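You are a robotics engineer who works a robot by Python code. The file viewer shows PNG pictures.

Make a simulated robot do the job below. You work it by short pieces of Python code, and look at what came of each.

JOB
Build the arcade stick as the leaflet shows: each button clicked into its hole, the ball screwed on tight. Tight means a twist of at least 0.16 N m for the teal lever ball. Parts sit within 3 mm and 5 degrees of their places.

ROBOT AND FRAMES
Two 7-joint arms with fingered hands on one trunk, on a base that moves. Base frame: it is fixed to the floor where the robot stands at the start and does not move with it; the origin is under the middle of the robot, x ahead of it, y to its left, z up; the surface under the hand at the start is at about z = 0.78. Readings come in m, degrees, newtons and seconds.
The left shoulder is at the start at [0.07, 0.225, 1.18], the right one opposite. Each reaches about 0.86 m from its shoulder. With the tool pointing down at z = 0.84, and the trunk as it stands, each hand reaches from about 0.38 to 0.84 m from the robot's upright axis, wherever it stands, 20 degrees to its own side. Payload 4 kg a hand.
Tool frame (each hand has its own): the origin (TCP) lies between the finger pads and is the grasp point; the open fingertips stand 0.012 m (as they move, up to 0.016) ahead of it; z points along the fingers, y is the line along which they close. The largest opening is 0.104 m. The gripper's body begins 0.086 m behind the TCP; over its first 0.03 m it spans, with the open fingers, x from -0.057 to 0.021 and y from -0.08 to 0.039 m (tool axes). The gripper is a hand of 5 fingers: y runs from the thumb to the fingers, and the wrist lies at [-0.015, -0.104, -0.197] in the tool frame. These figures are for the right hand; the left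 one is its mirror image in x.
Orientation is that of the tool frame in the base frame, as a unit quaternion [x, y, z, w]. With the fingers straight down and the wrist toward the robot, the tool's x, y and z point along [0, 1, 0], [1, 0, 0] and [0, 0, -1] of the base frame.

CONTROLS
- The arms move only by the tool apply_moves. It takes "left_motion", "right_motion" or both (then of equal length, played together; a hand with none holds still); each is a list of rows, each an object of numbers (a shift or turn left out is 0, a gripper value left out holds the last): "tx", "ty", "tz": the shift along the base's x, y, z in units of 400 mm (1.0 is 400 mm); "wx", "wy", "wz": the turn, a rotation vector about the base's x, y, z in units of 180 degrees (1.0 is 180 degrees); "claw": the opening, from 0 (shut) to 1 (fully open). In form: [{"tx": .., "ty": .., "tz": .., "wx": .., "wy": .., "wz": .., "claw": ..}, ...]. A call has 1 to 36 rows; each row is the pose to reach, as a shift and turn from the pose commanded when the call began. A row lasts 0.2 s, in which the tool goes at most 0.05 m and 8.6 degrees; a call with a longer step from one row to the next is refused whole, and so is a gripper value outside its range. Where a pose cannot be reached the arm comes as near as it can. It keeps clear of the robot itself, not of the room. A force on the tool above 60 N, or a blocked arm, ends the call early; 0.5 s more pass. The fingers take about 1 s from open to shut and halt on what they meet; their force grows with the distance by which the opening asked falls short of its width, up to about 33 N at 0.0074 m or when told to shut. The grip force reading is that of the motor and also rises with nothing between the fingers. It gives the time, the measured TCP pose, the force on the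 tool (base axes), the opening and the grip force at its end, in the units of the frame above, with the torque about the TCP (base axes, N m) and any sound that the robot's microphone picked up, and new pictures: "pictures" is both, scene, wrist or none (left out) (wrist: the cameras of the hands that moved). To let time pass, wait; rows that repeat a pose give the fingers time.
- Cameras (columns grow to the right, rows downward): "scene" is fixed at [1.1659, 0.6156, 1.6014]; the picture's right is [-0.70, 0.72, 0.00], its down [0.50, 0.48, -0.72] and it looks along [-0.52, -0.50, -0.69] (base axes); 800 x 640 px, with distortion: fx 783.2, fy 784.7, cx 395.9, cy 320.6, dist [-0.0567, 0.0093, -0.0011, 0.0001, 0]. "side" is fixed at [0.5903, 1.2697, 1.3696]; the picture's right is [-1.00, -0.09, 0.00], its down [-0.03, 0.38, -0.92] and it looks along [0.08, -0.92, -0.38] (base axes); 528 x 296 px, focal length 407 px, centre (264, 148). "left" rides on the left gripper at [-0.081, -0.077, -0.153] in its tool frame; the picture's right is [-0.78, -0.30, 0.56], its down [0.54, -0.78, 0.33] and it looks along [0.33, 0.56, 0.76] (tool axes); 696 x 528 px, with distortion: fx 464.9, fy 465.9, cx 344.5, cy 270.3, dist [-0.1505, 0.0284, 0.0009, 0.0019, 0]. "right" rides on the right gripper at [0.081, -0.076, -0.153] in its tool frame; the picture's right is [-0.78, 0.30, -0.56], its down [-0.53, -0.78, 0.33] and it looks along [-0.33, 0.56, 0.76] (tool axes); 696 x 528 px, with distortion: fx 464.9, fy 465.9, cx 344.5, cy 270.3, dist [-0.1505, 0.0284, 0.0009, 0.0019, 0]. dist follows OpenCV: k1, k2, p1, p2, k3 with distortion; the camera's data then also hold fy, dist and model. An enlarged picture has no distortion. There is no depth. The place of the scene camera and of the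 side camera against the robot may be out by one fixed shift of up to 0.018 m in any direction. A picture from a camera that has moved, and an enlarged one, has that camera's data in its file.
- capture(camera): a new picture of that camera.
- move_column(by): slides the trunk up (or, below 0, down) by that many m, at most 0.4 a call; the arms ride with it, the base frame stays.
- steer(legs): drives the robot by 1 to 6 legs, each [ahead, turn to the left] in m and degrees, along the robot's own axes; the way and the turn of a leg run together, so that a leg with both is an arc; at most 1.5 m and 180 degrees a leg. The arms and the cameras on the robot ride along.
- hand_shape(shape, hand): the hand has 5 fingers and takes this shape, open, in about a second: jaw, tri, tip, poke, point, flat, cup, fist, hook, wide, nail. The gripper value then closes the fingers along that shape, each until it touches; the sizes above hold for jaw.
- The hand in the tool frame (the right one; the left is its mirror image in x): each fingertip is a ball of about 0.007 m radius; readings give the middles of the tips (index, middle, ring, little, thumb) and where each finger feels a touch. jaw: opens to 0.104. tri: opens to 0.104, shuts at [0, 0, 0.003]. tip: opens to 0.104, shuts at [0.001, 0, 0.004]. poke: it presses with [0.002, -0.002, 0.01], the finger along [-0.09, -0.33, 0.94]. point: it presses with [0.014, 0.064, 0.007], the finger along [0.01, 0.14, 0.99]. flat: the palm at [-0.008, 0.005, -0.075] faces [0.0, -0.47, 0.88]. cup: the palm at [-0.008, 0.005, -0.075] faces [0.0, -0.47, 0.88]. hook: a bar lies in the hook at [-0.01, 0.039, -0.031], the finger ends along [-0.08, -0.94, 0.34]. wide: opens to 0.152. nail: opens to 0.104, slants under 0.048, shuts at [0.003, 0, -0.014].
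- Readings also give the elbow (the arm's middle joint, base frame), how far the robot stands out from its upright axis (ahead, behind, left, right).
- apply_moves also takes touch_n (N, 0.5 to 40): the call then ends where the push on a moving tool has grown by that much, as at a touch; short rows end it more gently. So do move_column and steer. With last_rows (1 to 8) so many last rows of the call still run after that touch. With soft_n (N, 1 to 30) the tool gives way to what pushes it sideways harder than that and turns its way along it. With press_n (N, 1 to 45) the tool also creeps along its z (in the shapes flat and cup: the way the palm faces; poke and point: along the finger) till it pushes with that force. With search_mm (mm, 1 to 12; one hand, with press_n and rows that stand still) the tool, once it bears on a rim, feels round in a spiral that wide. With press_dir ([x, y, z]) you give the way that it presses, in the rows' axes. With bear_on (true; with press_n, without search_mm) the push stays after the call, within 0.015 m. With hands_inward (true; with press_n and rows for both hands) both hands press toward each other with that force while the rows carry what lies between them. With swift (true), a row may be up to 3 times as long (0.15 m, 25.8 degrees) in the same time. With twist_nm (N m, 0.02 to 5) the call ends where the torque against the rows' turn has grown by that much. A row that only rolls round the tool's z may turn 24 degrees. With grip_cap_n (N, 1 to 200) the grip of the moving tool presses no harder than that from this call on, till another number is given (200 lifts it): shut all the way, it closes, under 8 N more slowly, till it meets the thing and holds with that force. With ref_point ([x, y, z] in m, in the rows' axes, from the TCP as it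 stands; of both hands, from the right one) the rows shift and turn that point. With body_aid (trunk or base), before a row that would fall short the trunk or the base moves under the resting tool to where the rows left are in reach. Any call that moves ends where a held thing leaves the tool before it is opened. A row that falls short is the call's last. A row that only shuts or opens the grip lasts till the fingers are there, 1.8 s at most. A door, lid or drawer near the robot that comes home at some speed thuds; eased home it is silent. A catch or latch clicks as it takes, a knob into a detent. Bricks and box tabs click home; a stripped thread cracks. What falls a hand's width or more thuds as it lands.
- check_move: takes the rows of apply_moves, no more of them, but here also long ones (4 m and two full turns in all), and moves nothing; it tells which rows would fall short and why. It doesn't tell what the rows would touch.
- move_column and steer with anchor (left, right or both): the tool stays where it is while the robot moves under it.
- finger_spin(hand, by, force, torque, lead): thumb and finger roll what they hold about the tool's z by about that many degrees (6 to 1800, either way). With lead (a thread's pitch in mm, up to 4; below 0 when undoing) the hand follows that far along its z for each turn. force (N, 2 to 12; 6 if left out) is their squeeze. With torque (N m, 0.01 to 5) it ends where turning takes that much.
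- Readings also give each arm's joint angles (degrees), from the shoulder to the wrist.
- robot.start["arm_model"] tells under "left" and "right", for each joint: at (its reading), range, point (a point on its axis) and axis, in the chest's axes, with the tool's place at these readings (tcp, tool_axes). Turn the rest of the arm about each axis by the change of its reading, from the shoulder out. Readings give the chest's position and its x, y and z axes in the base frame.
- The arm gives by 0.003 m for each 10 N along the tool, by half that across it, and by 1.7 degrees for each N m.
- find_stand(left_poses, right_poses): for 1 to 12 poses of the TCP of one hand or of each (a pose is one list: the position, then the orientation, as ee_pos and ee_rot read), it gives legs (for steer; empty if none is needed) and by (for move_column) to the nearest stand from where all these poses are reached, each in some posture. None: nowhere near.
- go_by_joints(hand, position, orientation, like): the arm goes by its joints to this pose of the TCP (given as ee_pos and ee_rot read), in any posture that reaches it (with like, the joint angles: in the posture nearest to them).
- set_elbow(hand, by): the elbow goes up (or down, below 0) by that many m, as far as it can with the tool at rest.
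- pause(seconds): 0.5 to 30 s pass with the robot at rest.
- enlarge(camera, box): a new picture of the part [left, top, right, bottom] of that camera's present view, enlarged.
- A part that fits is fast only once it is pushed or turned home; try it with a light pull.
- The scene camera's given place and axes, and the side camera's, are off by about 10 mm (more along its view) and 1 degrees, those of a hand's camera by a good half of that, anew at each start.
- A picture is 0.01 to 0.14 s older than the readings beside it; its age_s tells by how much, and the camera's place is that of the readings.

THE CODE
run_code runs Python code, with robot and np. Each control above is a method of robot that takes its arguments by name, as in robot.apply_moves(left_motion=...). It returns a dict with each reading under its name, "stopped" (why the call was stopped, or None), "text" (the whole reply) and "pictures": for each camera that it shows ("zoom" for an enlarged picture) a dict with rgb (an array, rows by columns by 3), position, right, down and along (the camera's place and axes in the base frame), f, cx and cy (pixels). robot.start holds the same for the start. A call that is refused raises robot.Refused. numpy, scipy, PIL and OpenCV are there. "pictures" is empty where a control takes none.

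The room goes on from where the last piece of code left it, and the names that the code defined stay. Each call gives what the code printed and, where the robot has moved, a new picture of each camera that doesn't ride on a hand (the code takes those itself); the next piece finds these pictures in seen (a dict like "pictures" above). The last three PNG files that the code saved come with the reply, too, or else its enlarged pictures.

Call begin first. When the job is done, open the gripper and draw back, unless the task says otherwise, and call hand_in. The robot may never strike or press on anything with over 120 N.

Request:
begin()

```text
The code runs in /workdir/runs/start0.
time: 0.0
left_ee_pos: [0.4141, 0.4495, 1.0516]
left_ee_rot: [0.708, 0.707, -0.001, 0.0]
left_wrist_force: [-0.1, 1.2, -0.5]
left_moment: [-0.01, 0.01, 0.0]
left_width: 0.1035
left_grip_force: 0.0
left_shape: jaw
left_fingertips: [[-0.0062, 0.0584, 0.0028], [0.0109, 0.0586, 0.0035], [0.0271, 0.0599, 0.0004], [0.0433, 0.057, -0.0196], [0.0, -0.0598, 0.0025]]
left_joint angles: [-6.5, 65.8, 38.2, 122.3, 71.2, -92.7, 15.9]
left_elbow: [0.0729, 0.5316, 1.0554]
right_ee_pos: [0.6107, 0.008, 1.0241]
right_ee_rot: [0.707, 0.707, 0.0, 0.0]
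right_wrist_force: [-0.1, -0.2, -0.3]
right_moment: [0.0, -0.01, 0.02]
right_width: 0.1036
right_grip_force: 0.0
right_shape: jaw
right_fingertips: [[0.0059, 0.0577, 0.003], [-0.0114, 0.0591, 0.0041], [-0.0285, 0.059, -0.0006], [-0.0429, 0.0574, -0.0197], [-0.0004, -0.0589, 0.0011]]
right_joint angles: [88.8, 15.6, -82.0, 88.0, -126.4, 85.7, -108.8]
right_elbow: [0.3909, -0.2955, 1.1768]
trunk travel left (down, up): [-0.675, 0.265]
robot x, y, heading: [-0.0012, -0.0002, -0.1]
stands out: [0.687, 0.27, 0.602, 0.36]
chest position: [0.0005, 0.0002, 1.183]
chest axes: [[1.0, 0.0, -0.0002], [0.0, 1.0, -0.0002], [0.0002, 0.0002, 1.0]]
at 0 s; pictures: scene, side
```

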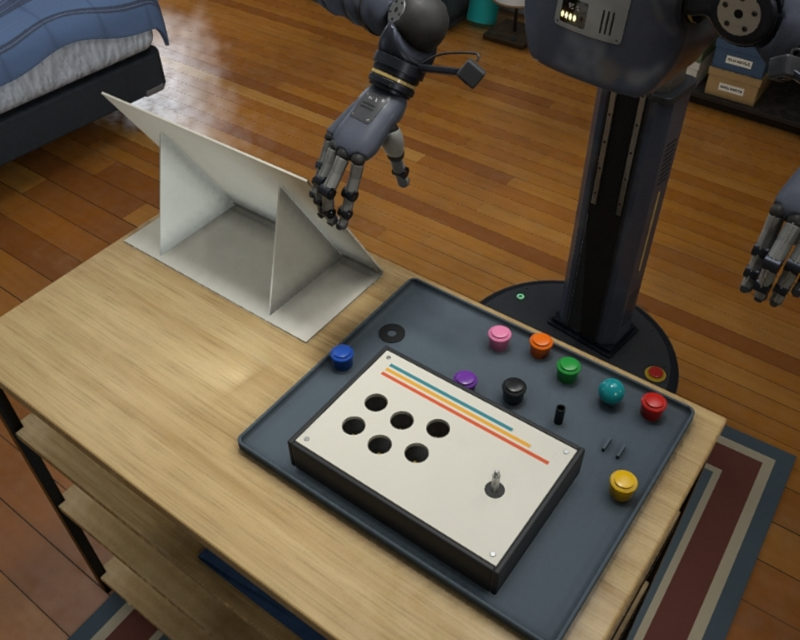

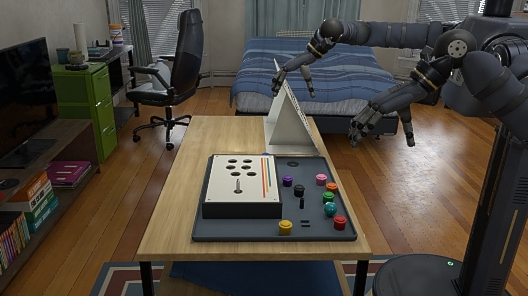

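```python
from PIL import Image
import json
def save(p,name):
    Image.fromarray(p['rgb'] if isinstance(p,dict) else p).save(name)
print(robot.start.keys())
print(robot.start['arm_model'])
r=robot.capture(camera='right'); print(r.keys()); p=r['pictures']['right']; print({k:v for k,v in p.items() if k!='rgb'}); save(p,'r.png')
r=robot.capture(camera='left'); save(r['pictures']['left'],'l.png')
r=robot.enlarge(camera='scene',box=[230,270,710,640]); save(r['pictures']['zoom'],'z.png'); print({k:v for k,v in r['pictures']['zoom'].items() if k!='rgb'})
```

```text
dict_keys(['stopped', 'text', 'time', 'left_ee_pos', 'left_ee_rot', 'left_wrist_force', 'left_moment', 'left_width', 'left_grip_force', 'left_shape', 'left_fingertips', 'left_joint angles', 'left_elbow', 'right_ee_pos', 'right_ee_rot', 'right_wrist_force', 'right_moment', 'right_width', 'right_grip_force', 'right_shape', 'right_fingertips', 'right_joint angles', 'right_elbow', 'trunk travel left (down, up)', 'robot x, y, heading', 'stands out', 'chest position', 'chest axes', 'pictures', 'arm_model'])
{'left': {'at': [-6.48, 65.81, 38.21, 122.31, 71.24, -92.75, 15.88], 'range': [[-66.0, 170.0], [-23.0, 147.0], [-147.0, 147.0], [2.0, 144.0], [-164.0, 164.0], [-115.0, 115.0], [-172.0, 172.0]], 'point': [[0.0698, 0.1548, -0.0039], [0.0698, 0.2248, -0.0039], [0.0652, 0.3151, -0.0442], [0.0715, 0.5309, -0.1287], [0.1529, 0.5219, -0.0694], [0.3086, 0.4642, 0.0606], [0.3417, 0.4642, 0.0167]], 'axis': [[0.0, -1.0, -0.0002], [0.9936, 0.0, -0.1126], [0.0461, -0.9123, 0.4069], [0.5338, -0.3218, -0.782], [-0.7383, 0.2735, -0.6166], [-0.2188, -0.9618, -0.1647], [-0.6019, 0.0001, 0.7985]], 'slides': [False, False, False, False, False, False, False], 'tcp': [0.413, 0.4492, -0.1366], 'tool_axes': [[0.0003, 1.0, 0.0001], [1.0, -0.0003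, 0.0002], [0.0002, 0.0001, -1.0]]}, 'right': {'at': [88.84, 15.61, -81.97, 87.99, -126.44, 85.68, -108.84], 'range': [[-66.0, 170.0], [-23.0, 147.0], [-147.0, 147.0], [2.0, 144.0], [-164.0, 164.0], [-115.0, 115.0], [-172.0, 172.0]], 'point': [[0.0698, -0.1552, -0.004], [0.0698, -0.2252, -0.004], [0.1651, -0.2519, -0.0059], [0.3929, -0.295, -0.0077], [0.4421, -0.2074, 0.0051], [0.5059, -0.0085, 0.0333], [0.539, -0.0085, -0.0106]], 'axis': [[0.0, -1.0, -0.0002], [-0.0201, 0.0002, -0.9998], [0.9629, -0.2692, -0.0194], [-0.0177, -0.1347, 0.9907], [0.3029, 0.9436, 0.1337], [-0.756, 0.3234, -0.5691], [0.6014, 0.0001, -0.799]], 'slides': [False, False, False, False, False, False, False], 'tcp': [0.6103, 0.0065, -0.164], 'tool_axes': [[0.0003, 1.0, 0.0003], [1.0, -0.0003, -0.0005], [-0.0005, 0.0003, -1.0]]}}
dict_keys(['stopped', 'text', 'taken', 'pictures'])
{'position': array([0.5345, 0.089 , 1.1761]), 'right': array([ 0.2964, -0.7763,  0.5565]), 'down': array([-0.7761, -0.5353, -0.3334]), 'along': array([ 0.5567, -0.333 , -0.7611]), 'f': 464.9, 'cx': 344.5, 'cy': 270.3, 'fy': 465.9, 'dist': array([-0.1505,  0.0284,  0.0009,  0.0019,  0.    ]), 'model': 'radial', 'age_s': 0.026}
{'position': array([1.1659, 0.6156, 1.6014]), 'right': array([-0.6971,  0.7169,  0.    ]), 'down': array([ 0.4973,  0.4836, -0.7203]), 'along': array([-0.5164, -0.5022, -0.6937]), 'f': 1283.1, 'cx': 275.3, 'cy': 95.0, 'age_s': 0.08}
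at 0 s; pictures: r.png, l.png, z.png
```

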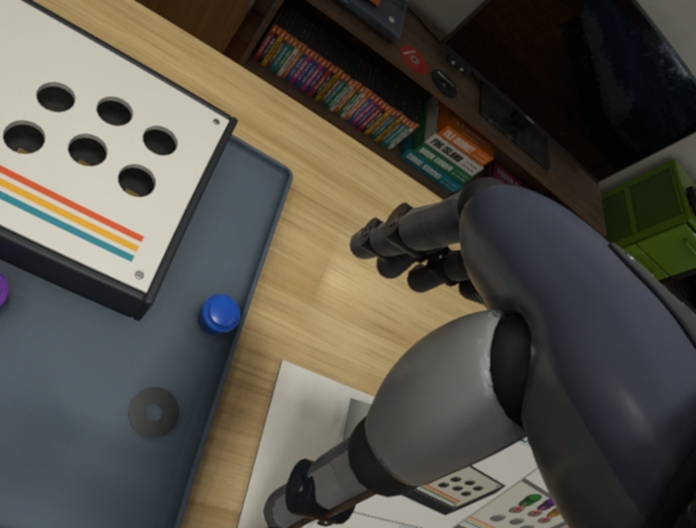

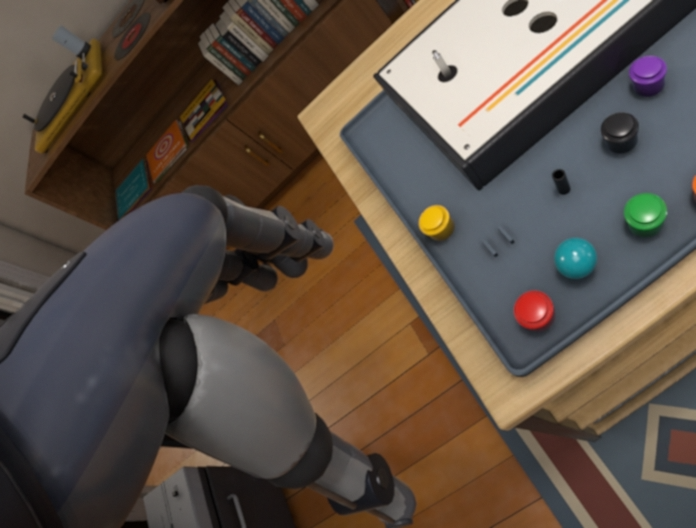

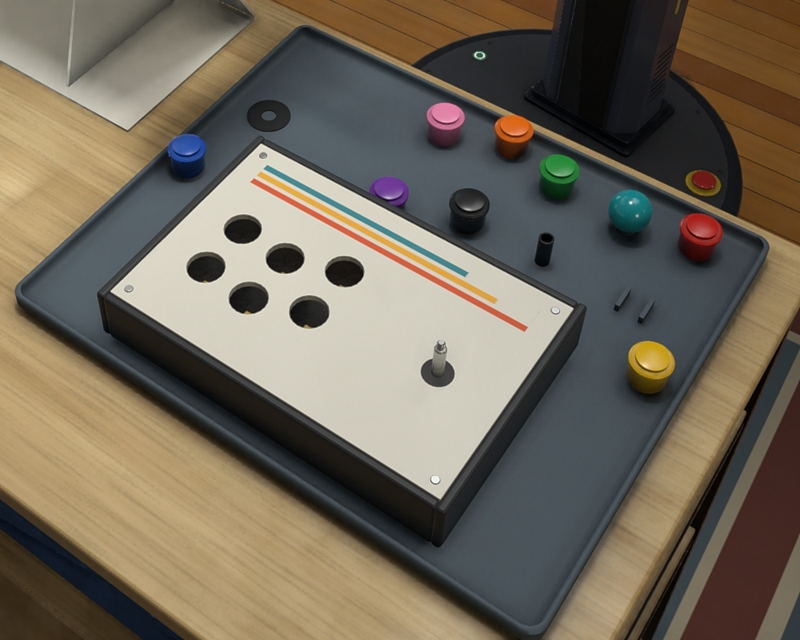

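```python
import cv2
from scipy.spatial.transform import Rotation as Rot
np.set_printoptions(precision=4,suppress=True,linewidth=150)
def ray(p,uv):
    u,v=uv
    fy=p.get('fy',p['f'])
    if 'dist' in p and p['dist'] is not None:
        K=np.array([[p['f'],0,p['cx']],[0,fy,p['cy']],[0,0,1.]])
        x,y=cv2.undistortPointsIter(np.array([[[u,v]]],float),K,np.array(p['dist'],float),None,None,(3,50,1e-9))[0,0]
    else:
        x,y=(u-p['cx'])/p['f'],(v-p['cy'])/fy
    d=np.array(p['right'])*x+np.array(p['down'])*y+np.array(p['along'])
    return np.array(p['position']),d/np.linalg.norm(d)
def onz(p,uv,z):
    o,d=ray(p,uv); return o+d*(z-o[2])/d[2]
def proj(p,X):
    X=np.atleast_2d(X)-np.array(p['position'])
    c=np.stack([X@p['right'],X@p['down'],X@p['along']],1)
    fy=p.get('fy',p['f'])
    K=np.array([[p['f'],0,p['cx']],[0,fy,p['cy']],[0,0,1.]])
    d=np.array(p['dist'],float) if 'dist' in p else np.zeros(5)
    return cv2.projectPoints(c,np.zeros(3),np.zeros(3),K,d)[0][:,0]
def tri(obs):
    A=np.zeros((3,3));b=np.zeros(3)
    rs=[ray(p,uv) for p,uv in obs]
    for o,d in rs:
        M=np.eye(3)-np.outer(d,d);A+=M;b+=M@o
    X=np.linalg.solve(A,b)
    return X,[float(np.linalg.norm(np.cross(X-o,d))) for o,d in rs]
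S0=robot.start['pictures']['scene']; D0=robot.start['pictures']['side']
print({k:v for k,v in S0.items() if k!='rgb'})
for n,uv in dict(c1=(125,240),c2=(307,337),c3=(381,272),tab1=(727,421),tab2=(0,316),tray1=(414,280),tray2=(694,411),tray3=(239,442),tray4=(560,638)).items(): print(n,onz(S0,uv,0.78))
print(tri([(S0,(103,93)),(D0,(275,59))]))
print(tri([(S0,(496,473)),(D0,(238,180))]))
print(tri([(S0,(611,391)),(D0,(330,208))]))
print(tri([(S0,(391,332)),(D0,(293,164))]))
r=robot.enlarge(camera='side',box=[180,50,380,250]); save(r['pictures']['zoom'],'z.png')
```

```text
{'position': array([1.1659, 0.6156, 1.6014]), 'right': array([-0.6971,  0.7169,  0.    ]), 'down': array([ 0.4973,  0.4836, -0.7203]), 'along': array([-0.5164, -0.5022, -0.6937]), 'f': 783.2, 'cx': 395.9, 'cy': 320.6, 'fy': 784.7, 'dist': array([-0.0567,  0.0093, -0.0011,  0.0001,  0.    ]), 'model': 'radial', 'age_s': 0.08}
c1 [ 0.735 -0.448  0.78 ]
c2 [ 0.6713 -0.0491  0.78  ]
c3 [ 0.4902 -0.0751  0.78  ]
tab1 [0.3832 0.4767 0.78  ]
tab2 [ 0.9733 -0.4238  0.78  ]
tray1 [ 0.4674 -0.0234  0.78  ]
tray2 [0.3987 0.4354 0.78  ]
tray3 [0.8612 0.0332 0.78  ]
tray4 [0.7834 0.4894 0.78  ]
(array([ 0.7029, -0.4396,  1.0524]), [0.007805846114154379, 0.007805846114154359])
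(array([0.7381, 0.3499, 0.8954]), [0.00273791071832378, 0.002737910718323839])
(array([0.4993, 0.3544, 0.8312]), [0.005906446794314701, 0.005906446794314708])
(array([0.6026, 0.0572, 0.8112]), [0.002813024709836302, 0.0028130247098363233])
at 0 s; pictures: z.png
```

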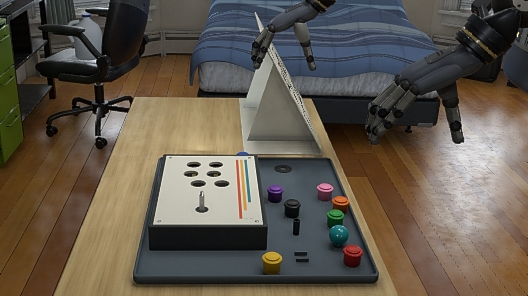

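```python
ST=dict(robot.start)
def upd(r):
    for k,v in r.items():
        if k not in('pictures',): ST[k]=v
    return r
def pos(h): return np.array(ST[h+'_ee_pos'],float)
def rot(h): return Rot.from_quat(ST[h+'_ee_rot'])
RD=Rot.from_matrix(np.array([[0,1,0],[1,0,0],[0,0,-1.]]).T)
def Rz(a): return Rot.from_euler('z',a,degrees=True)
def row(d=(0,0,0),w=(0,0,0),claw=None):
    o=dict(tx=float(d[0])/0.4,ty=float(d[1])/0.4,tz=float(d[2])/0.4,wx=float(w[0])/np.pi,wy=float(w[1])/np.pi,wz=float(w[2])/np.pi)
    if claw is not None:o['claw']=float(claw)
    return o
def brief(r,h):
    print(h,'t',r.get('time'),'stop:',r['stopped'],'pos',r[h+'_ee_pos'],'rot',r[h+'_ee_rot'],'F',r[h+'_wrist_force'],'M',r[h+'_moment'],'w',r[h+'_width'],'g',r[h+'_grip_force'])
    ex=[l for l in r['text'].split('\n') if not any(l.startswith(k) for k in ['time','left_ee','right_ee','left_wrist','right_wrist','left_mom','right_mom','left_width','right_width','left_grip','right_grip','left_shape','right_shape','left_fingertips','right_fingertips','left_joint','right_joint','left_elbow','right_elbow','trunk travel','robot x','stands out','chest'])]
    if ex: print('   ',' | '.join(ex))
def mkrows(h,P,R=None,claw=None,step=0.035,astep=7,hold=0):
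    d=np.array(P,float)-pos(h)
    w=(R*rot(h).inv()).as_rotvec() if R is not None else np.zeros(3)
    n=int(max(1,np.ceil(np.linalg.norm(d)/step),np.ceil(np.degrees(np.linalg.norm(w))/astep)))
    return [row(d*(i+1)/n,w*(i+1)/n,claw) for i in range(n)]+[row(d,w,claw)]*hold
def go(h,P,R=None,claw=None,step=0.035,astep=7,hold=0,quiet=False,**kw):
    rows=mkrows(h,P,R,claw,step,astep,hold)
    assert len(rows)<=36,len(rows)
    r=upd(robot.apply_moves(**{h+'_motion':rows},**kw))
    if not quiet or r['stopped']: brief(r,h)
    return r
def chk(h,P,R=None):
    r=robot.check_move(**{h+'_motion':mkrows(h,P,R,step=0.05,astep=8.5)[:36]}); print(r['text']); return r
def cap(c,name=None):
    p=robot.capture(camera=c)['pictures'][c]
    if name: save(p,name)
    return p
def zoom(c,box,name=None):
    p=robot.enlarge(camera=c,box=[int(round(b)) for b in box])['pictures']['zoom']
    if name: save(p,name)
    return p
go('right',[0.58,0.04,1.06],RD)
go('right',[0.41,0.0,1.08],RD)
chk('right',[0.40,-0.34,1.06],RD)
```

```text
right t 1.6 stop: None pos [0.5803, 0.0378, 1.0602] rot [0.707, 0.707, -0.001, 0.0] F [0.8, -0.6, 0.2] M [0.02, 0.0, 0.0] w 0.1036 g 0.1
    right joints allow a turn about the tool's z of: [80.0, -50.0]
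right t 3.3 stop: None pos [0.4094, 0.0001, 1.0768] rot [0.708, 0.707, 0.0, 0.001] F [0.4, -0.7, -0.4] M [0.01, 0.04, -0.02] w 0.1038 g 0.1
    right joints allow a turn about the tool's z of: [310.0, -70.0]
every row is in reach
right fingertips at the last pose, as now bent (base frame): [[0.458, -0.333, 1.059], [0.459, -0.35, 1.058], [0.459, -0.367, 1.062], [0.457, -0.382, 1.08], [0.341, -0.339, 1.06]]
at 3 s; pictures: scene, side
```

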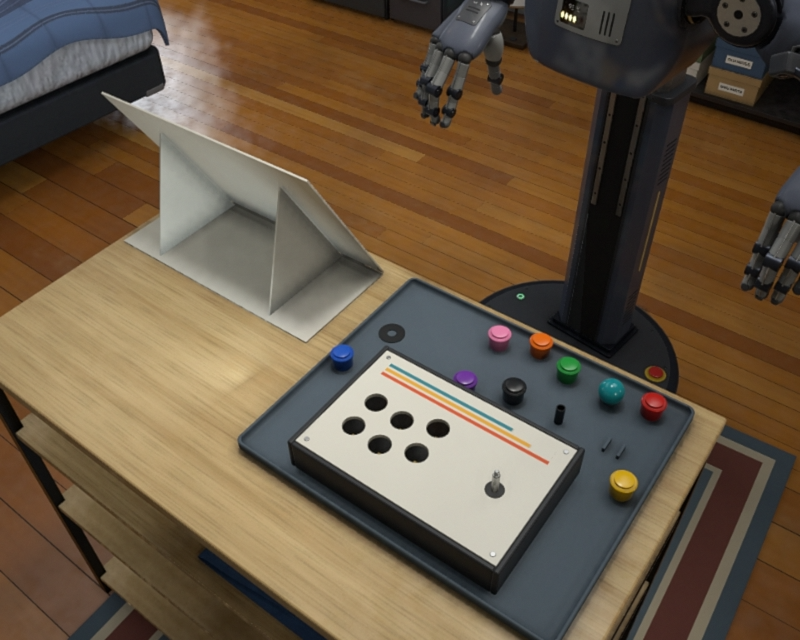

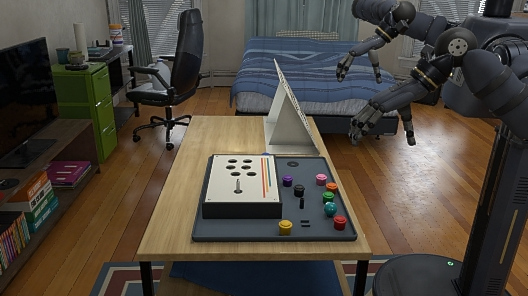

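```python
go('right',[0.38,-0.38,1.04],RD)
p=cap('right','r.png')
```

```text
right t 5.0 stop: None pos [0.3958, -0.1726, 1.0623] rot [0.707, 0.707, 0.0, 0.0] F [-0.6, -0.5, -0.1] M [-0.01, 0.0, 0.02] w 0.1038 g 0.0
    right hand out of reach, approached as far as the arm can: row 6 (row 6: joint 4 at its end (1 is at the shoulder); short by 0.036 m and 0.0 degrees) | right joints allow a turn about the tool's z of: [300.0, -50.0]
at 5 s; pictures: scene, side, r.png
```

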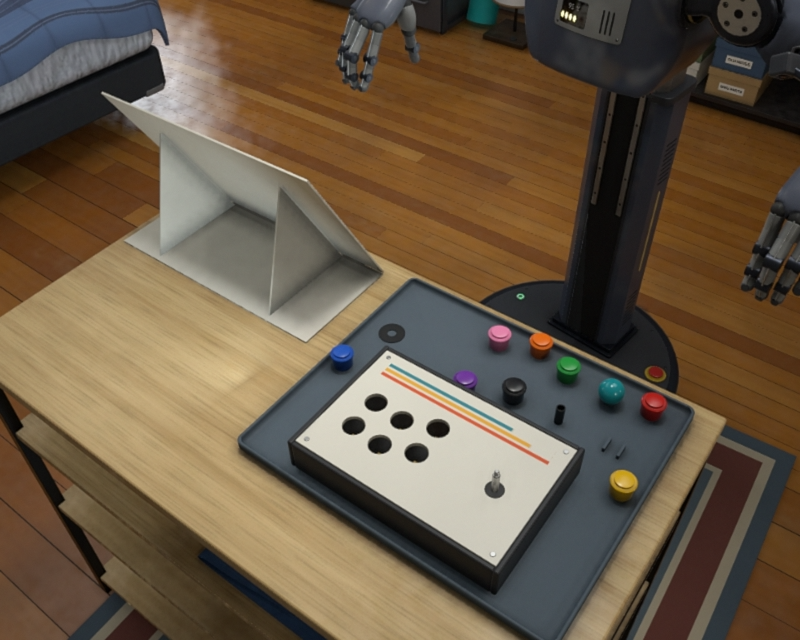

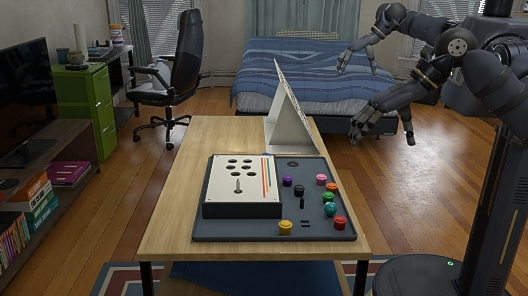

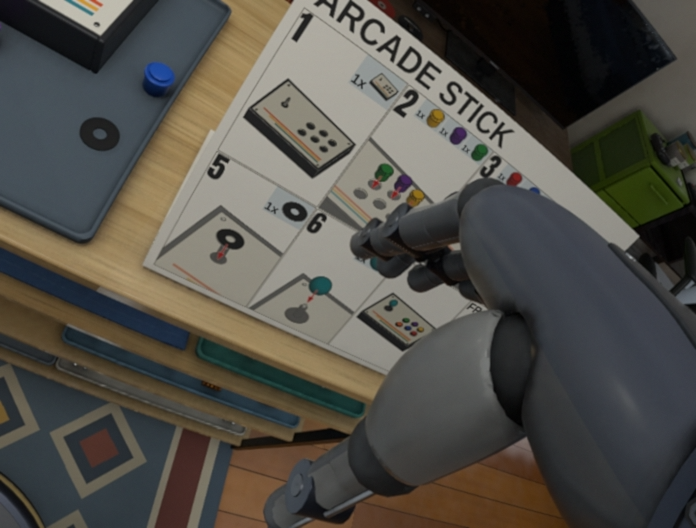

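```python
chk('right',[0.41,-0.38,0.98],Rz(-15)*RD)
go('right',[0.41,-0.22,1.0],Rz(-5)*RD)
go('right',[0.40,-0.38,0.98],Rz(-15)*RD)
p=cap('right','r.png')
```

```text
right hand would fall short: row 1, 2 (row 1: joint 4 at its end (1 is at the shoulder); short by 0.023 m and 2.0 degrees; another posture of the arm reaches the last pose; with body_aid the robot looks for a place from which the rows are in reach)
right fingertips at the last pose, as now bent (base frame): [[0.469, -0.388, 0.976], [0.465, -0.404, 0.975], [0.461, -0.421, 0.979], [0.455, -0.435, 0.998], [0.354, -0.363, 0.978]]
right t 5.8 stop: None pos [0.3991, -0.184, 1.0494] rot [0.713, 0.701, -0.004, -0.004] F [0.8, 0.7, 0.0] M [0.01, -0.02, 0.01] w 0.1038 g 0.0
    right hand out of reach, approached as far as the arm can: row 1 (row 1: joint 4 at its end (1 is at the shoulder); short by 0.01 m and 1.0 degrees) | right joints allow a turn about the tool's z of: [300.0, -50.0]
right t 7.1 stop: None pos [0.4034, -0.205, 1.0425] rot [0.722, 0.691, -0.005, -0.005] F [-0.4, -0.6, -0.2] M [0.0, 0.01, -0.01] w 0.1038 g 0.0
    right hand out of reach, approached as far as the arm can: row 1 (row 1: joint 4 at its end (1 is at the shoulder); short by 0.012 m and 1.0 degrees) | right joints allow a turn about the tool's z of: [300.0, -50.0]
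at 7 s; pictures: scene, side, r.png
```

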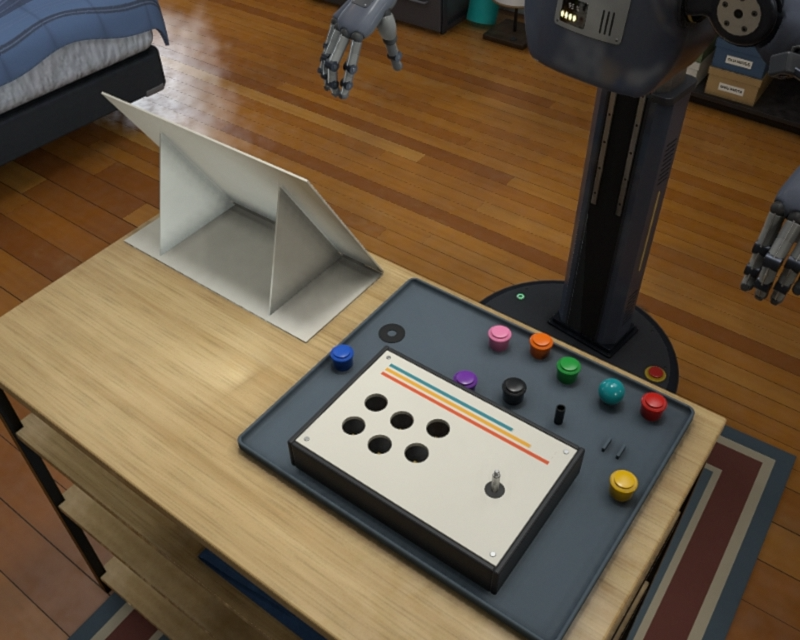

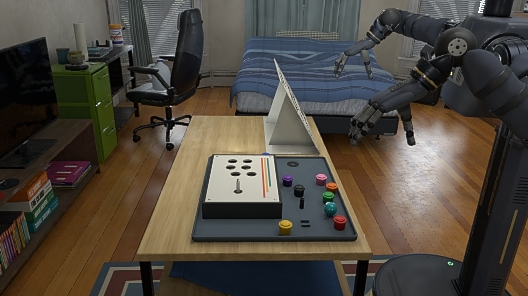

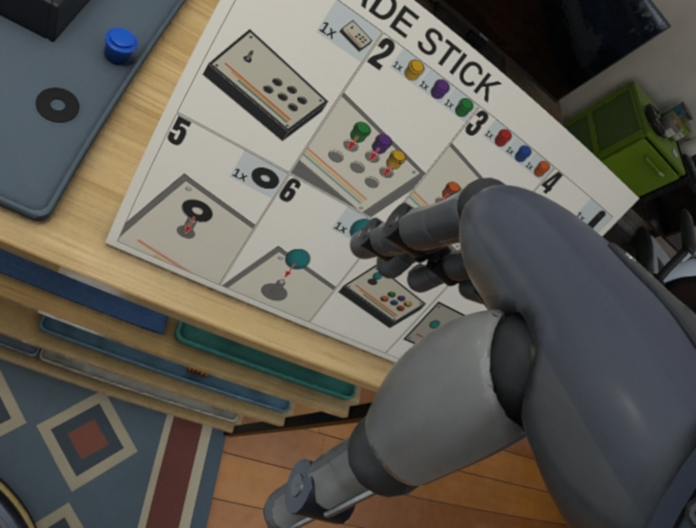

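```python
Z1=zoom('right',[280,30,500,220],'z1.png')
Z2=zoom('right',[100,110,380,330],'z2.png')
go('right',[0.425,-0.205,0.96],Rz(-3)*RD)
chk('right',[0.42,-0.40,0.96],Rz(-15)*RD)
```

```text
right t 8.2 stop: None pos [0.4231, -0.2033, 0.9592] rot [0.725, 0.689, -0.001, -0.001] F [0.2, -0.2, -0.5] M [0.0, -0.02, 0.02] w 0.1038 g 0.0
    right joints allow a turn about the tool's z of: [290.0, -50.0]
every row is in reach
right fingertips at the last pose, as now bent (base frame): [[0.481, -0.409, 0.957], [0.477, -0.426, 0.956], [0.473, -0.442, 0.96], [0.467, -0.456, 0.979], [0.366, -0.384, 0.958]]
at 8 s; pictures: scene, side, z1.png, z2.png
```

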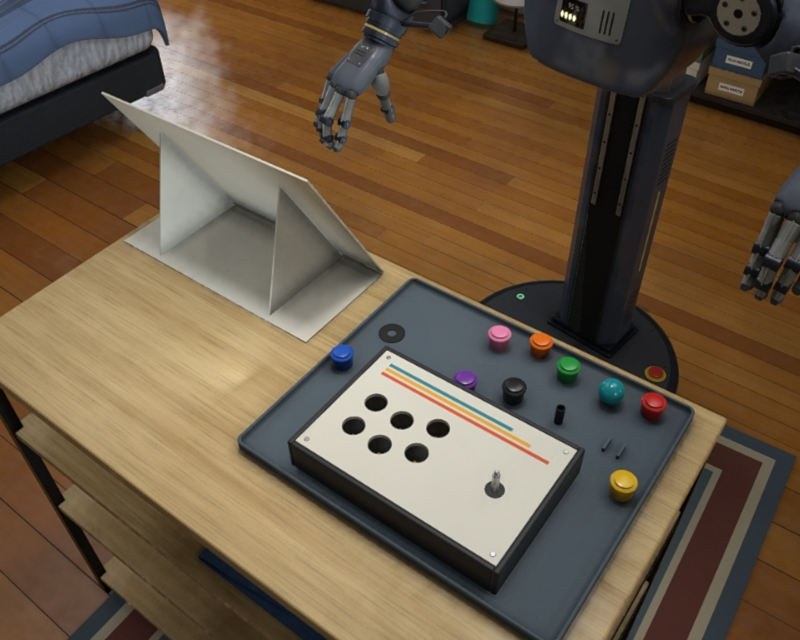

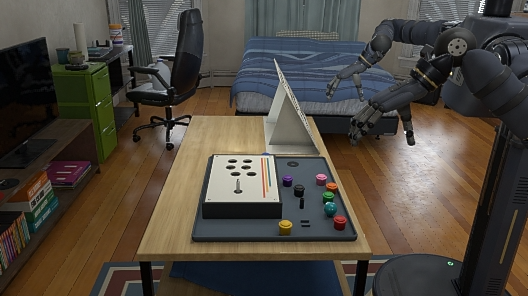

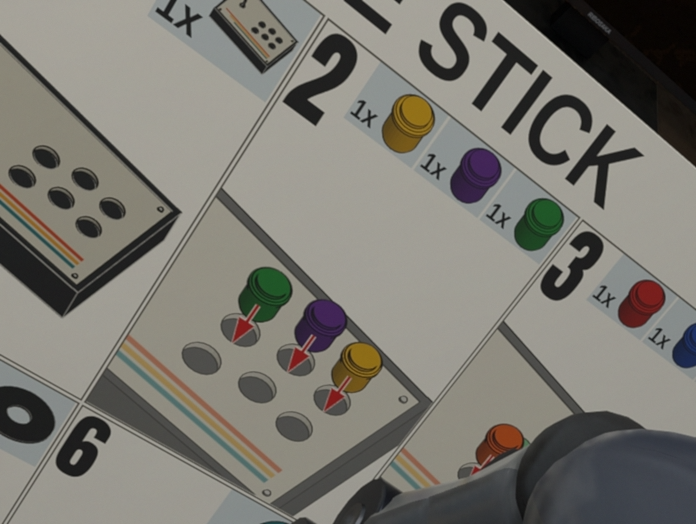

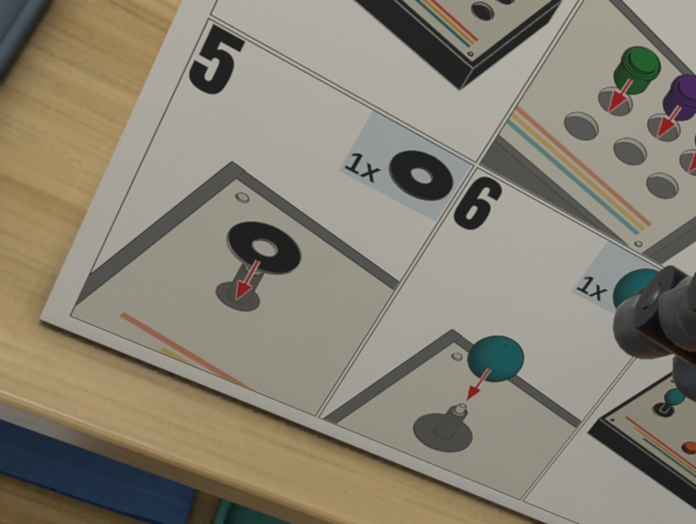

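```python
go('right',[0.42,-0.40,0.96],Rz(-15)*RD)
p=cap('right','r.png')
```

```text
right t 10.6 stop: None pos [0.4212, -0.3991, 0.9615] rot [0.794, 0.608, 0.002, 0.001] F [0.2, -0.6, 0.4] M [0.01, 0.0, 0.0] w 0.1038 g 0.1
    right joints allow a turn about the tool's z of: [310.0, -30.0]
at 11 s; pictures: scene, side, r.png
```

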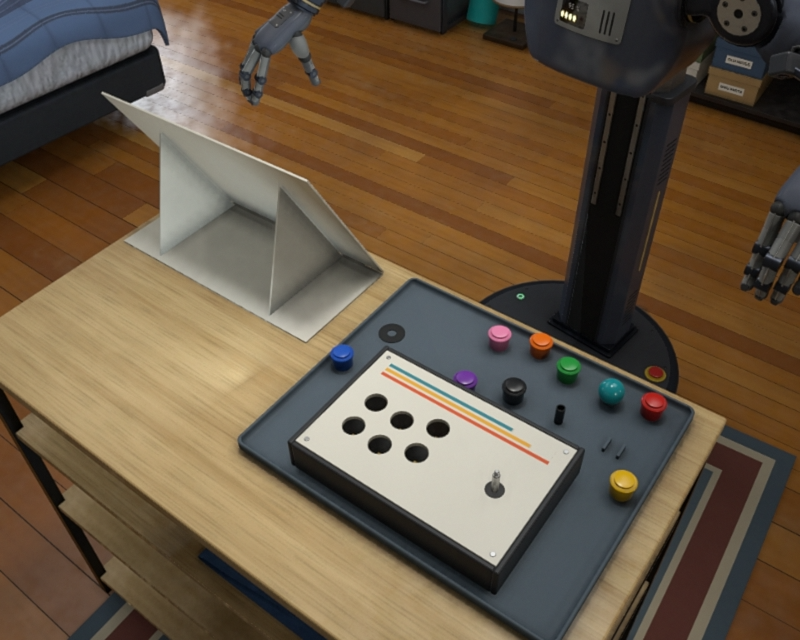

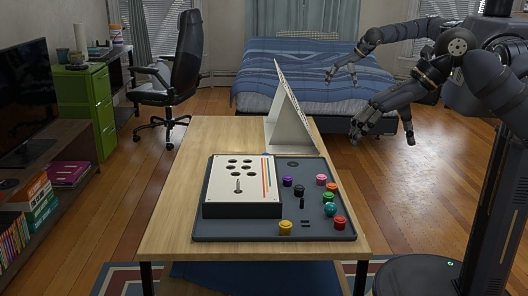

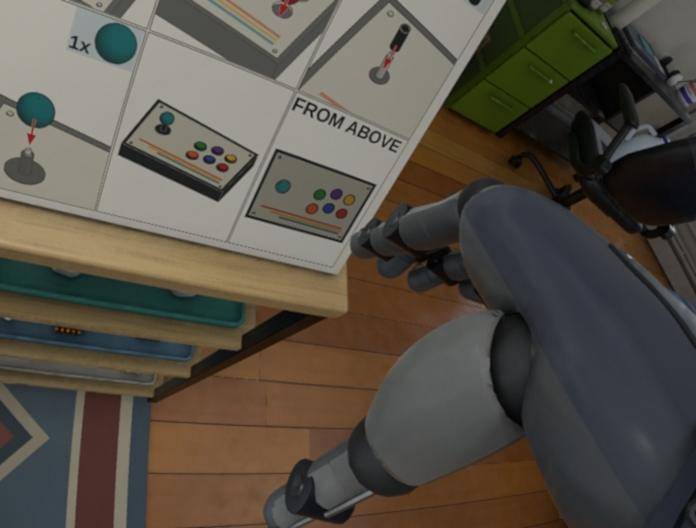

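```python
Z1=zoom('right',[110,80,410,260],'z1.png')
go('right',[0.45,-0.38,1.01],Rot.from_euler('y',-14,degrees=True)*Rz(-15)*RD)
p=cap('right','r.png')
Z2=zoom('right',[150,20,520,280],'z2.png')
```

```text
right t 11.6 stop: None pos [0.4511, -0.3807, 1.0095] rot [0.788, 0.603, 0.095, 0.073] F [0.8, 0.6, 0.3] M [0.0, 0.0, 0.0] w 0.1038 g 0.1
    right joints allow a turn about the tool's z of: [310.0, -30.0]
at 12 s; pictures: scene, side, z1.png, r.png, z2.png
```

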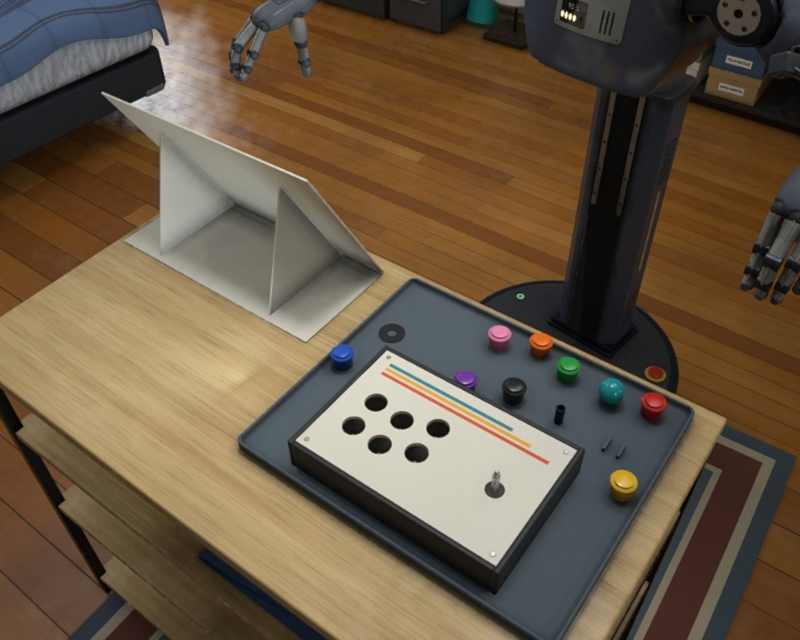

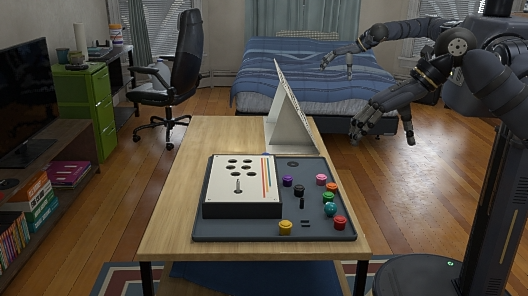

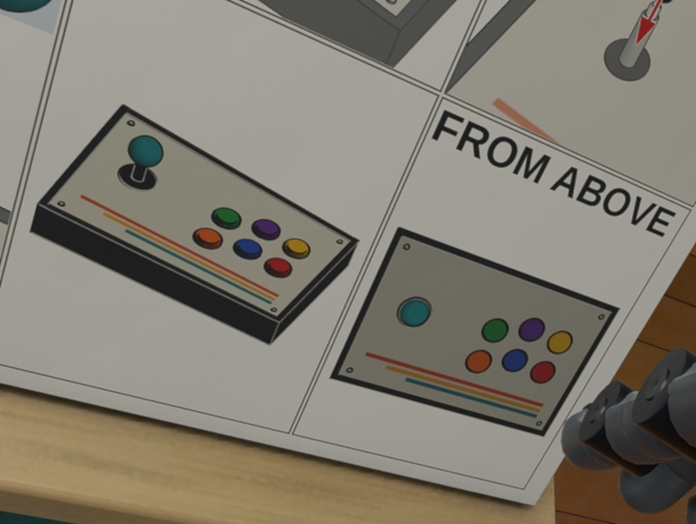

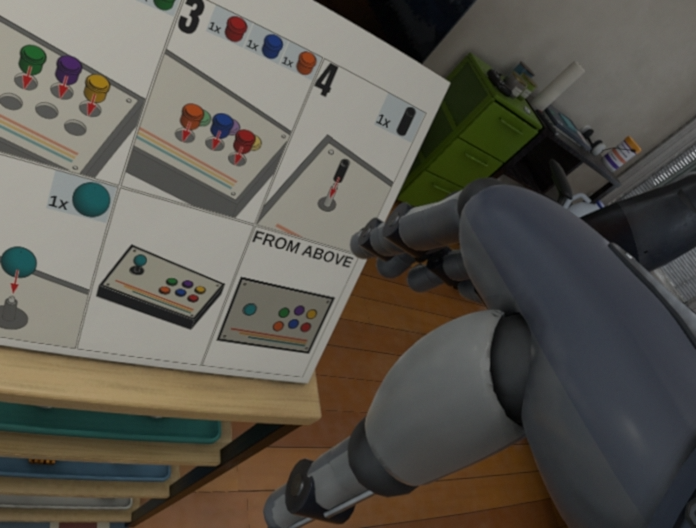

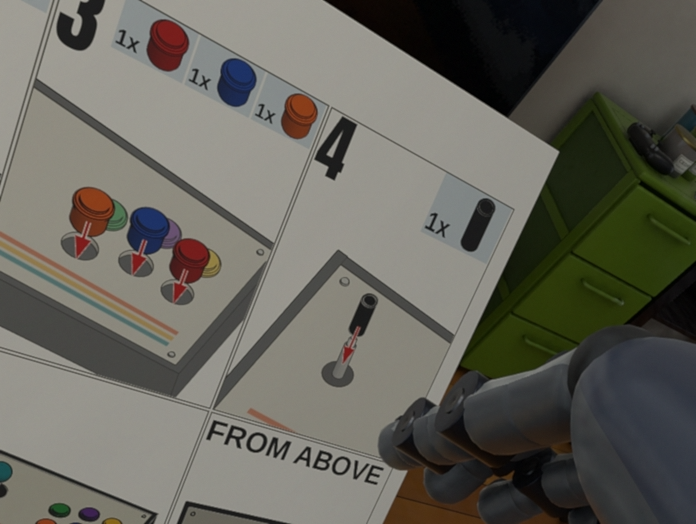

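```python
go('right',[0.43,-0.36,0.98],Rz(-5)*RD)
V=[]
def view(h,name=None):
    p=cap(h,name); p['tcp']=pos(h); p['R']=rot(h); p['hand']=h; V.append(p); print('view',len(V)-1); return p
go('left',[0.50,0.42,1.0],RD); view('left','v0.png')
go('left',[0.62,0.42,1.0],RD); view('left','v1.png')
go('left',[0.66,0.27,0.98],RD); view('left','v2.png')
```

```text
right t 12.6 stop: None pos [0.4321, -0.3605, 0.9803] rot [0.738, 0.675, 0.0, 0.002] F [1.1, -0.5, 0.2] M [-0.01, 0.03, 0.02] w 0.1038 g 0.1
    right joints allow a turn about the tool's z of: [320.0, -20.0]
left t 14.6 stop: None pos [0.5009, 0.4174, 0.9991] rot [0.708, 0.707, -0.001, 0.0] F [0.1, 0.2, 0.4] M [0.0, 0.02, -0.02] w 0.1035 g 0.1
    left joints allow a turn about the tool's z of: [180.0, -150.0]
view 0
left t 15.9 stop: None pos [0.6218, 0.4213, 0.9965] rot [0.708, 0.706, -0.001, -0.001] F [-0.3, -0.9, -0.4] M [0.03, -0.01, -0.01] w 0.1035 g 0.2
    left joints allow a turn about the tool's z of: [90.0, -140.0]
view 1
left t 17.4 stop: None pos [0.6557, 0.2689, 0.9802] rot [0.707, 0.707, 0.002, -0.002] F [-0.2, -0.9, 0.2] M [0.01, 0.0, 0.04] w 0.1035 g 0.0
    left joints allow a turn about the tool's z of: [100.0, -60.0]
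view 2
at 17 s; pictures: scene, side, v0.png, v1.png, v2.png
```

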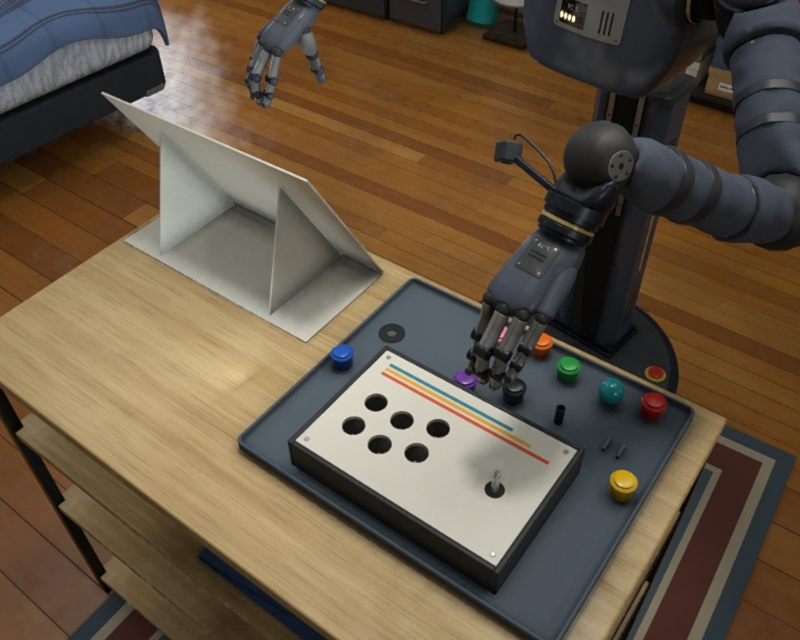

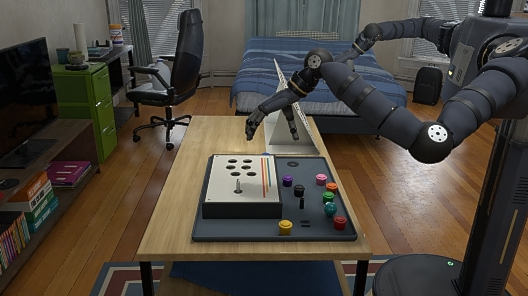

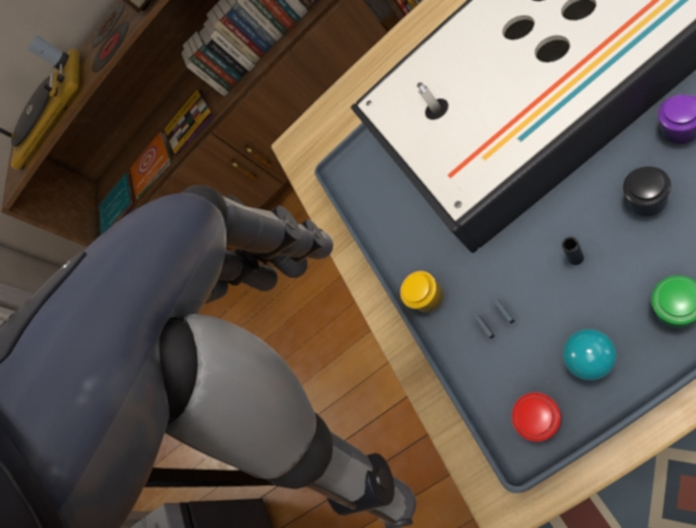

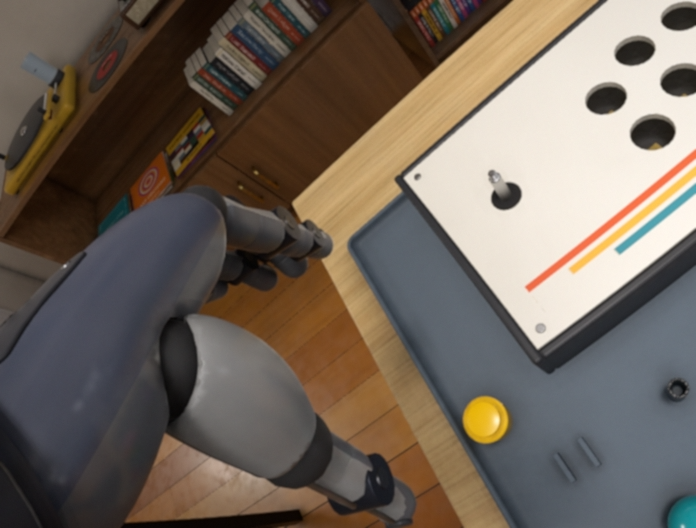

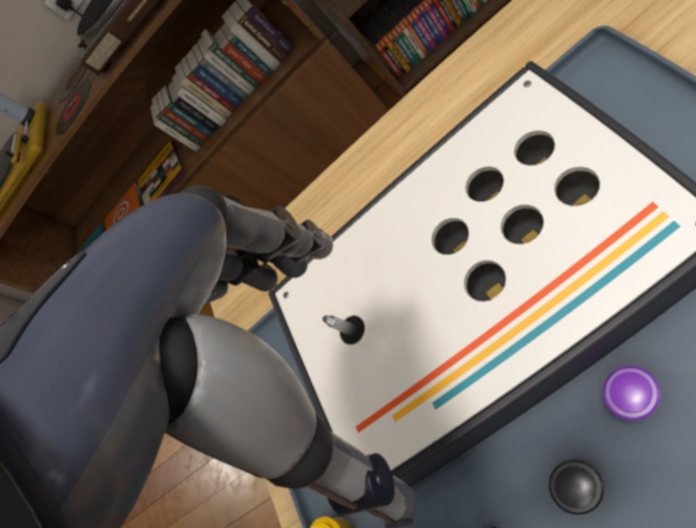

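```python
r=upd(robot.pause(seconds=1.0)); print(r['text'])
p=cap('left'); print(p['position'],V[-1]['position'])
r=upd(robot.apply_moves(left_motion=[row()]*2)); brief(r,'left')
r=upd(robot.apply_moves(left_motion=[row((0.01,0,0))]*3)); brief(r,'left')
r=upd(robot.apply_moves(left_motion=[row((-0.01,0,0))]*3)); brief(r,'left')
```

```text
time: 18.4
left_ee_pos: [0.6548, 0.2692, 0.9798]
left_ee_rot: [0.707, 0.707, 0.002, 0.0]
left_wrist_force: [-0.5, -0.8, 0.5]
left_mean force: [0.02, 0.11, 0.17]
left_moment: [-0.02, -0.02, -0.02]
left_width: 0.1035
left_grip_force: 0.0
left_shape: jaw
left_fingertips: [[-0.0062, 0.0584, 0.0028], [0.0109, 0.0586, 0.0035], [0.0271, 0.0599, 0.0004], [0.0433, 0.057, -0.0196], [0.0, -0.0598, 0.0025]]
left_joint angles: [54.7, 35.9, -33.9, 89.1, 39.3, -85.8, 26.3]
left_elbow: [0.3053, 0.4065, 1.035]
right_ee_pos: [0.4318, -0.3613, 0.9805]
right_ee_rot: [0.739, 0.674, 0.001, 0.001]
right_wrist_force: [1.2, -0.5, 0.9]
right_mean force: [-0.14, 0.05, 0.04]
right_moment: [0.0, -0.03, -0.04]
right_width: 0.1038
right_grip_force: 0.1
right_shape: jaw
right_fingertips: [[0.0059, 0.0577, 0.003], [-0.0114, 0.0591, 0.0041], [-0.0285, 0.059, -0.0006], [-0.0429, 0.0574, -0.0197], [-0.0004, -0.0589, 0.0011]]
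right_joint angles: [84.5, 91.8, -85.9, 133.0, -119.9, 64.5, -126.6]
right_elbow: [0.0762, -0.5557, 1.1801]
trunk travel left (down, up): [-0.675, 0.265]
robot x, y, heading: [-0.0012, -0.0002, -0.1]
stands out: [0.732, 0.27, 0.489, 0.623]
chest position: [-0.0, 0.0009, 1.183]
chest axes: [[1.0, 0.0, -0.0002], [0.0, 1.0, 0.0001], [0.0002, -0.0001, 1.0]]
[0.5791 0.1875 1.1341] [0.5786 0.1867 1.1308]
left t 19.0 stop: None pos [0.6547, 0.2693, 0.9797] rot [0.707, 0.707, 0.002, 0.0] F [-0.9, 0.0, -0.2] M [-0.03, 0.01, 0.02] w 0.1035 g 0.0
    left_mean force: [-0.02, -0.15, -0.24] | right_mean force: [-0.12, 0.26, 0.04] | left joints allow a turn about the tool's z of: [100.0, -60.0]
left t 19.7 stop: None pos [0.6656, 0.2691, 0.9803] rot [0.707, 0.707, 0.002, -0.001] F [-0.5, 0.1, 0.2] M [-0.02, -0.02, 0.0] w 0.1035 g 0.1
    left_mean force: [0.53, 0.09, 0.13] | right_mean force: [-0.25, 0.13, 0.4] | left joints allow a turn about the tool's z of: [90.0, -120.0]
left t 21.1 stop: None pos [0.6565, 0.2694, 0.9821] rot [0.707, 0.707, 0.002, -0.002] F [-1.0, -0.8, -0.7] M [0.02, -0.04, 0.02] w 0.1035 g 0.2
    left_mean force: [-0.16, -0.12, -0.27] | right_mean force: [-0.29, -0.38, -0.25] | left joints allow a turn about the tool's z of: [100.0, -60.0]
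at 21 s; pictures: scene, side
```

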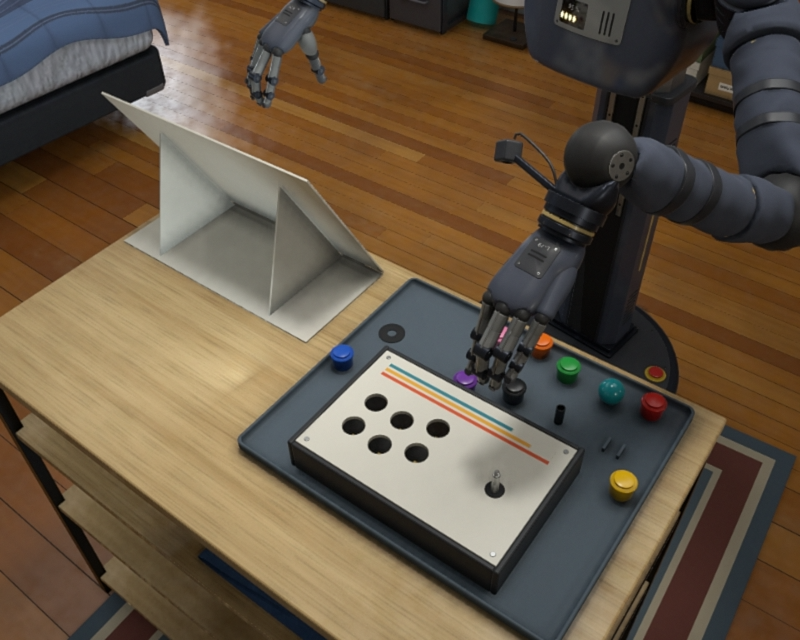

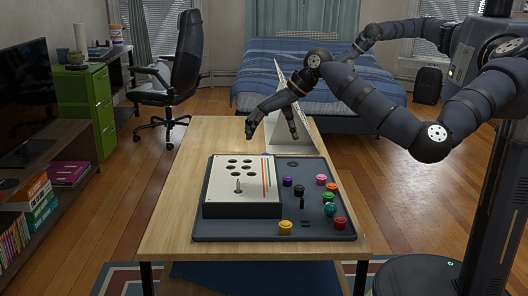

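```python
def settle(s=0.8):
    return upd(robot.pause(seconds=s))
def goto(h,P,R=None,claw=None,tol=0.0006,quiet=False,it=2,**kw):
    r=go(h,P,R,claw,quiet=True,**kw)
    if 'out of reach' in r['text']: brief(r,h); settle(); return r
    if r['stopped']: return r
    r=settle()
    for i in range(it):
        e=np.array(P)-pos(h); ea=np.degrees((R*rot(h).inv()).magnitude()) if R is not None else 0
        if np.linalg.norm(e)<tol and ea<0.35: break
        r=go(h,P,R,None,quiet=True); r=settle(0.6)
    if not quiet: print(h,'at',pos(h),'err mm',(pos(h)-P)*1000,'ang',round(np.degrees((R*rot(h).inv()).magnitude()),2) if R is not None else '', 'w',ST[h+'_width'],'g',ST[h+'_grip_force'],'F',r.get(h+'_mean force'))
    return r
def Rx(a): return Rot.from_euler('x',a,degrees=True)
def Ry(a): return Rot.from_euler('y',a,degrees=True)
V=[]
poses=[([0.66,0.27,0.98],RD),([0.68,0.20,0.93],RD),([0.66,0.20,0.95],Rz(-35)*RD),([0.68,0.12,0.95],Rz(-60)*RD),([0.68,0.27,0.96],Rz(35)*RD),([0.66,0.30,0.96],Rz(15)*Rx(-15)*RD),([0.66,0.24,0.96],Ry(15)*RD),([0.70,0.24,0.96],Rx(18)*Ry(-12)*RD)]
for P,R in poses:
    cpos=np.array(P)+R.apply([-0.081,-0.077,-0.153])
    pp=dict(position=cpos,right=R.apply([-0.78,-0.30,0.56]),down=R.apply([0.54,-0.78,0.33]),along=R.apply([0.33,0.56,0.76]),f=465,cx=344,cy=270)
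    print(proj(pp,[[0.735,0.17,0.84],[0.738,0.35,0.84]]).round().tolist(), robot.check_move(left_motion=mkrows('left',P,R))['text'].split('\n')[0])
```

```text
[[550.0, 220.0], [334.0, 350.0]] every row is in reach
[[440.0, 278.0], [227.0, 408.0]] every row is in reach
[[377.0, 298.0], [250.0, 535.0]] every row is in reach
[[359.0, 469.0], [310.0, 864.0]] every row is in reach
[[661.0, 314.0], [362.0, 295.0]] every row is in reach
[[600.0, 263.0], [328.0, 315.0]] every row is in reach
[[466.0, 187.0], [259.0, 325.0]] every row is in reach
[[603.0, 268.0], [387.0, 435.0]] every row is in reach
at 21 s; pictures: scene, side
```

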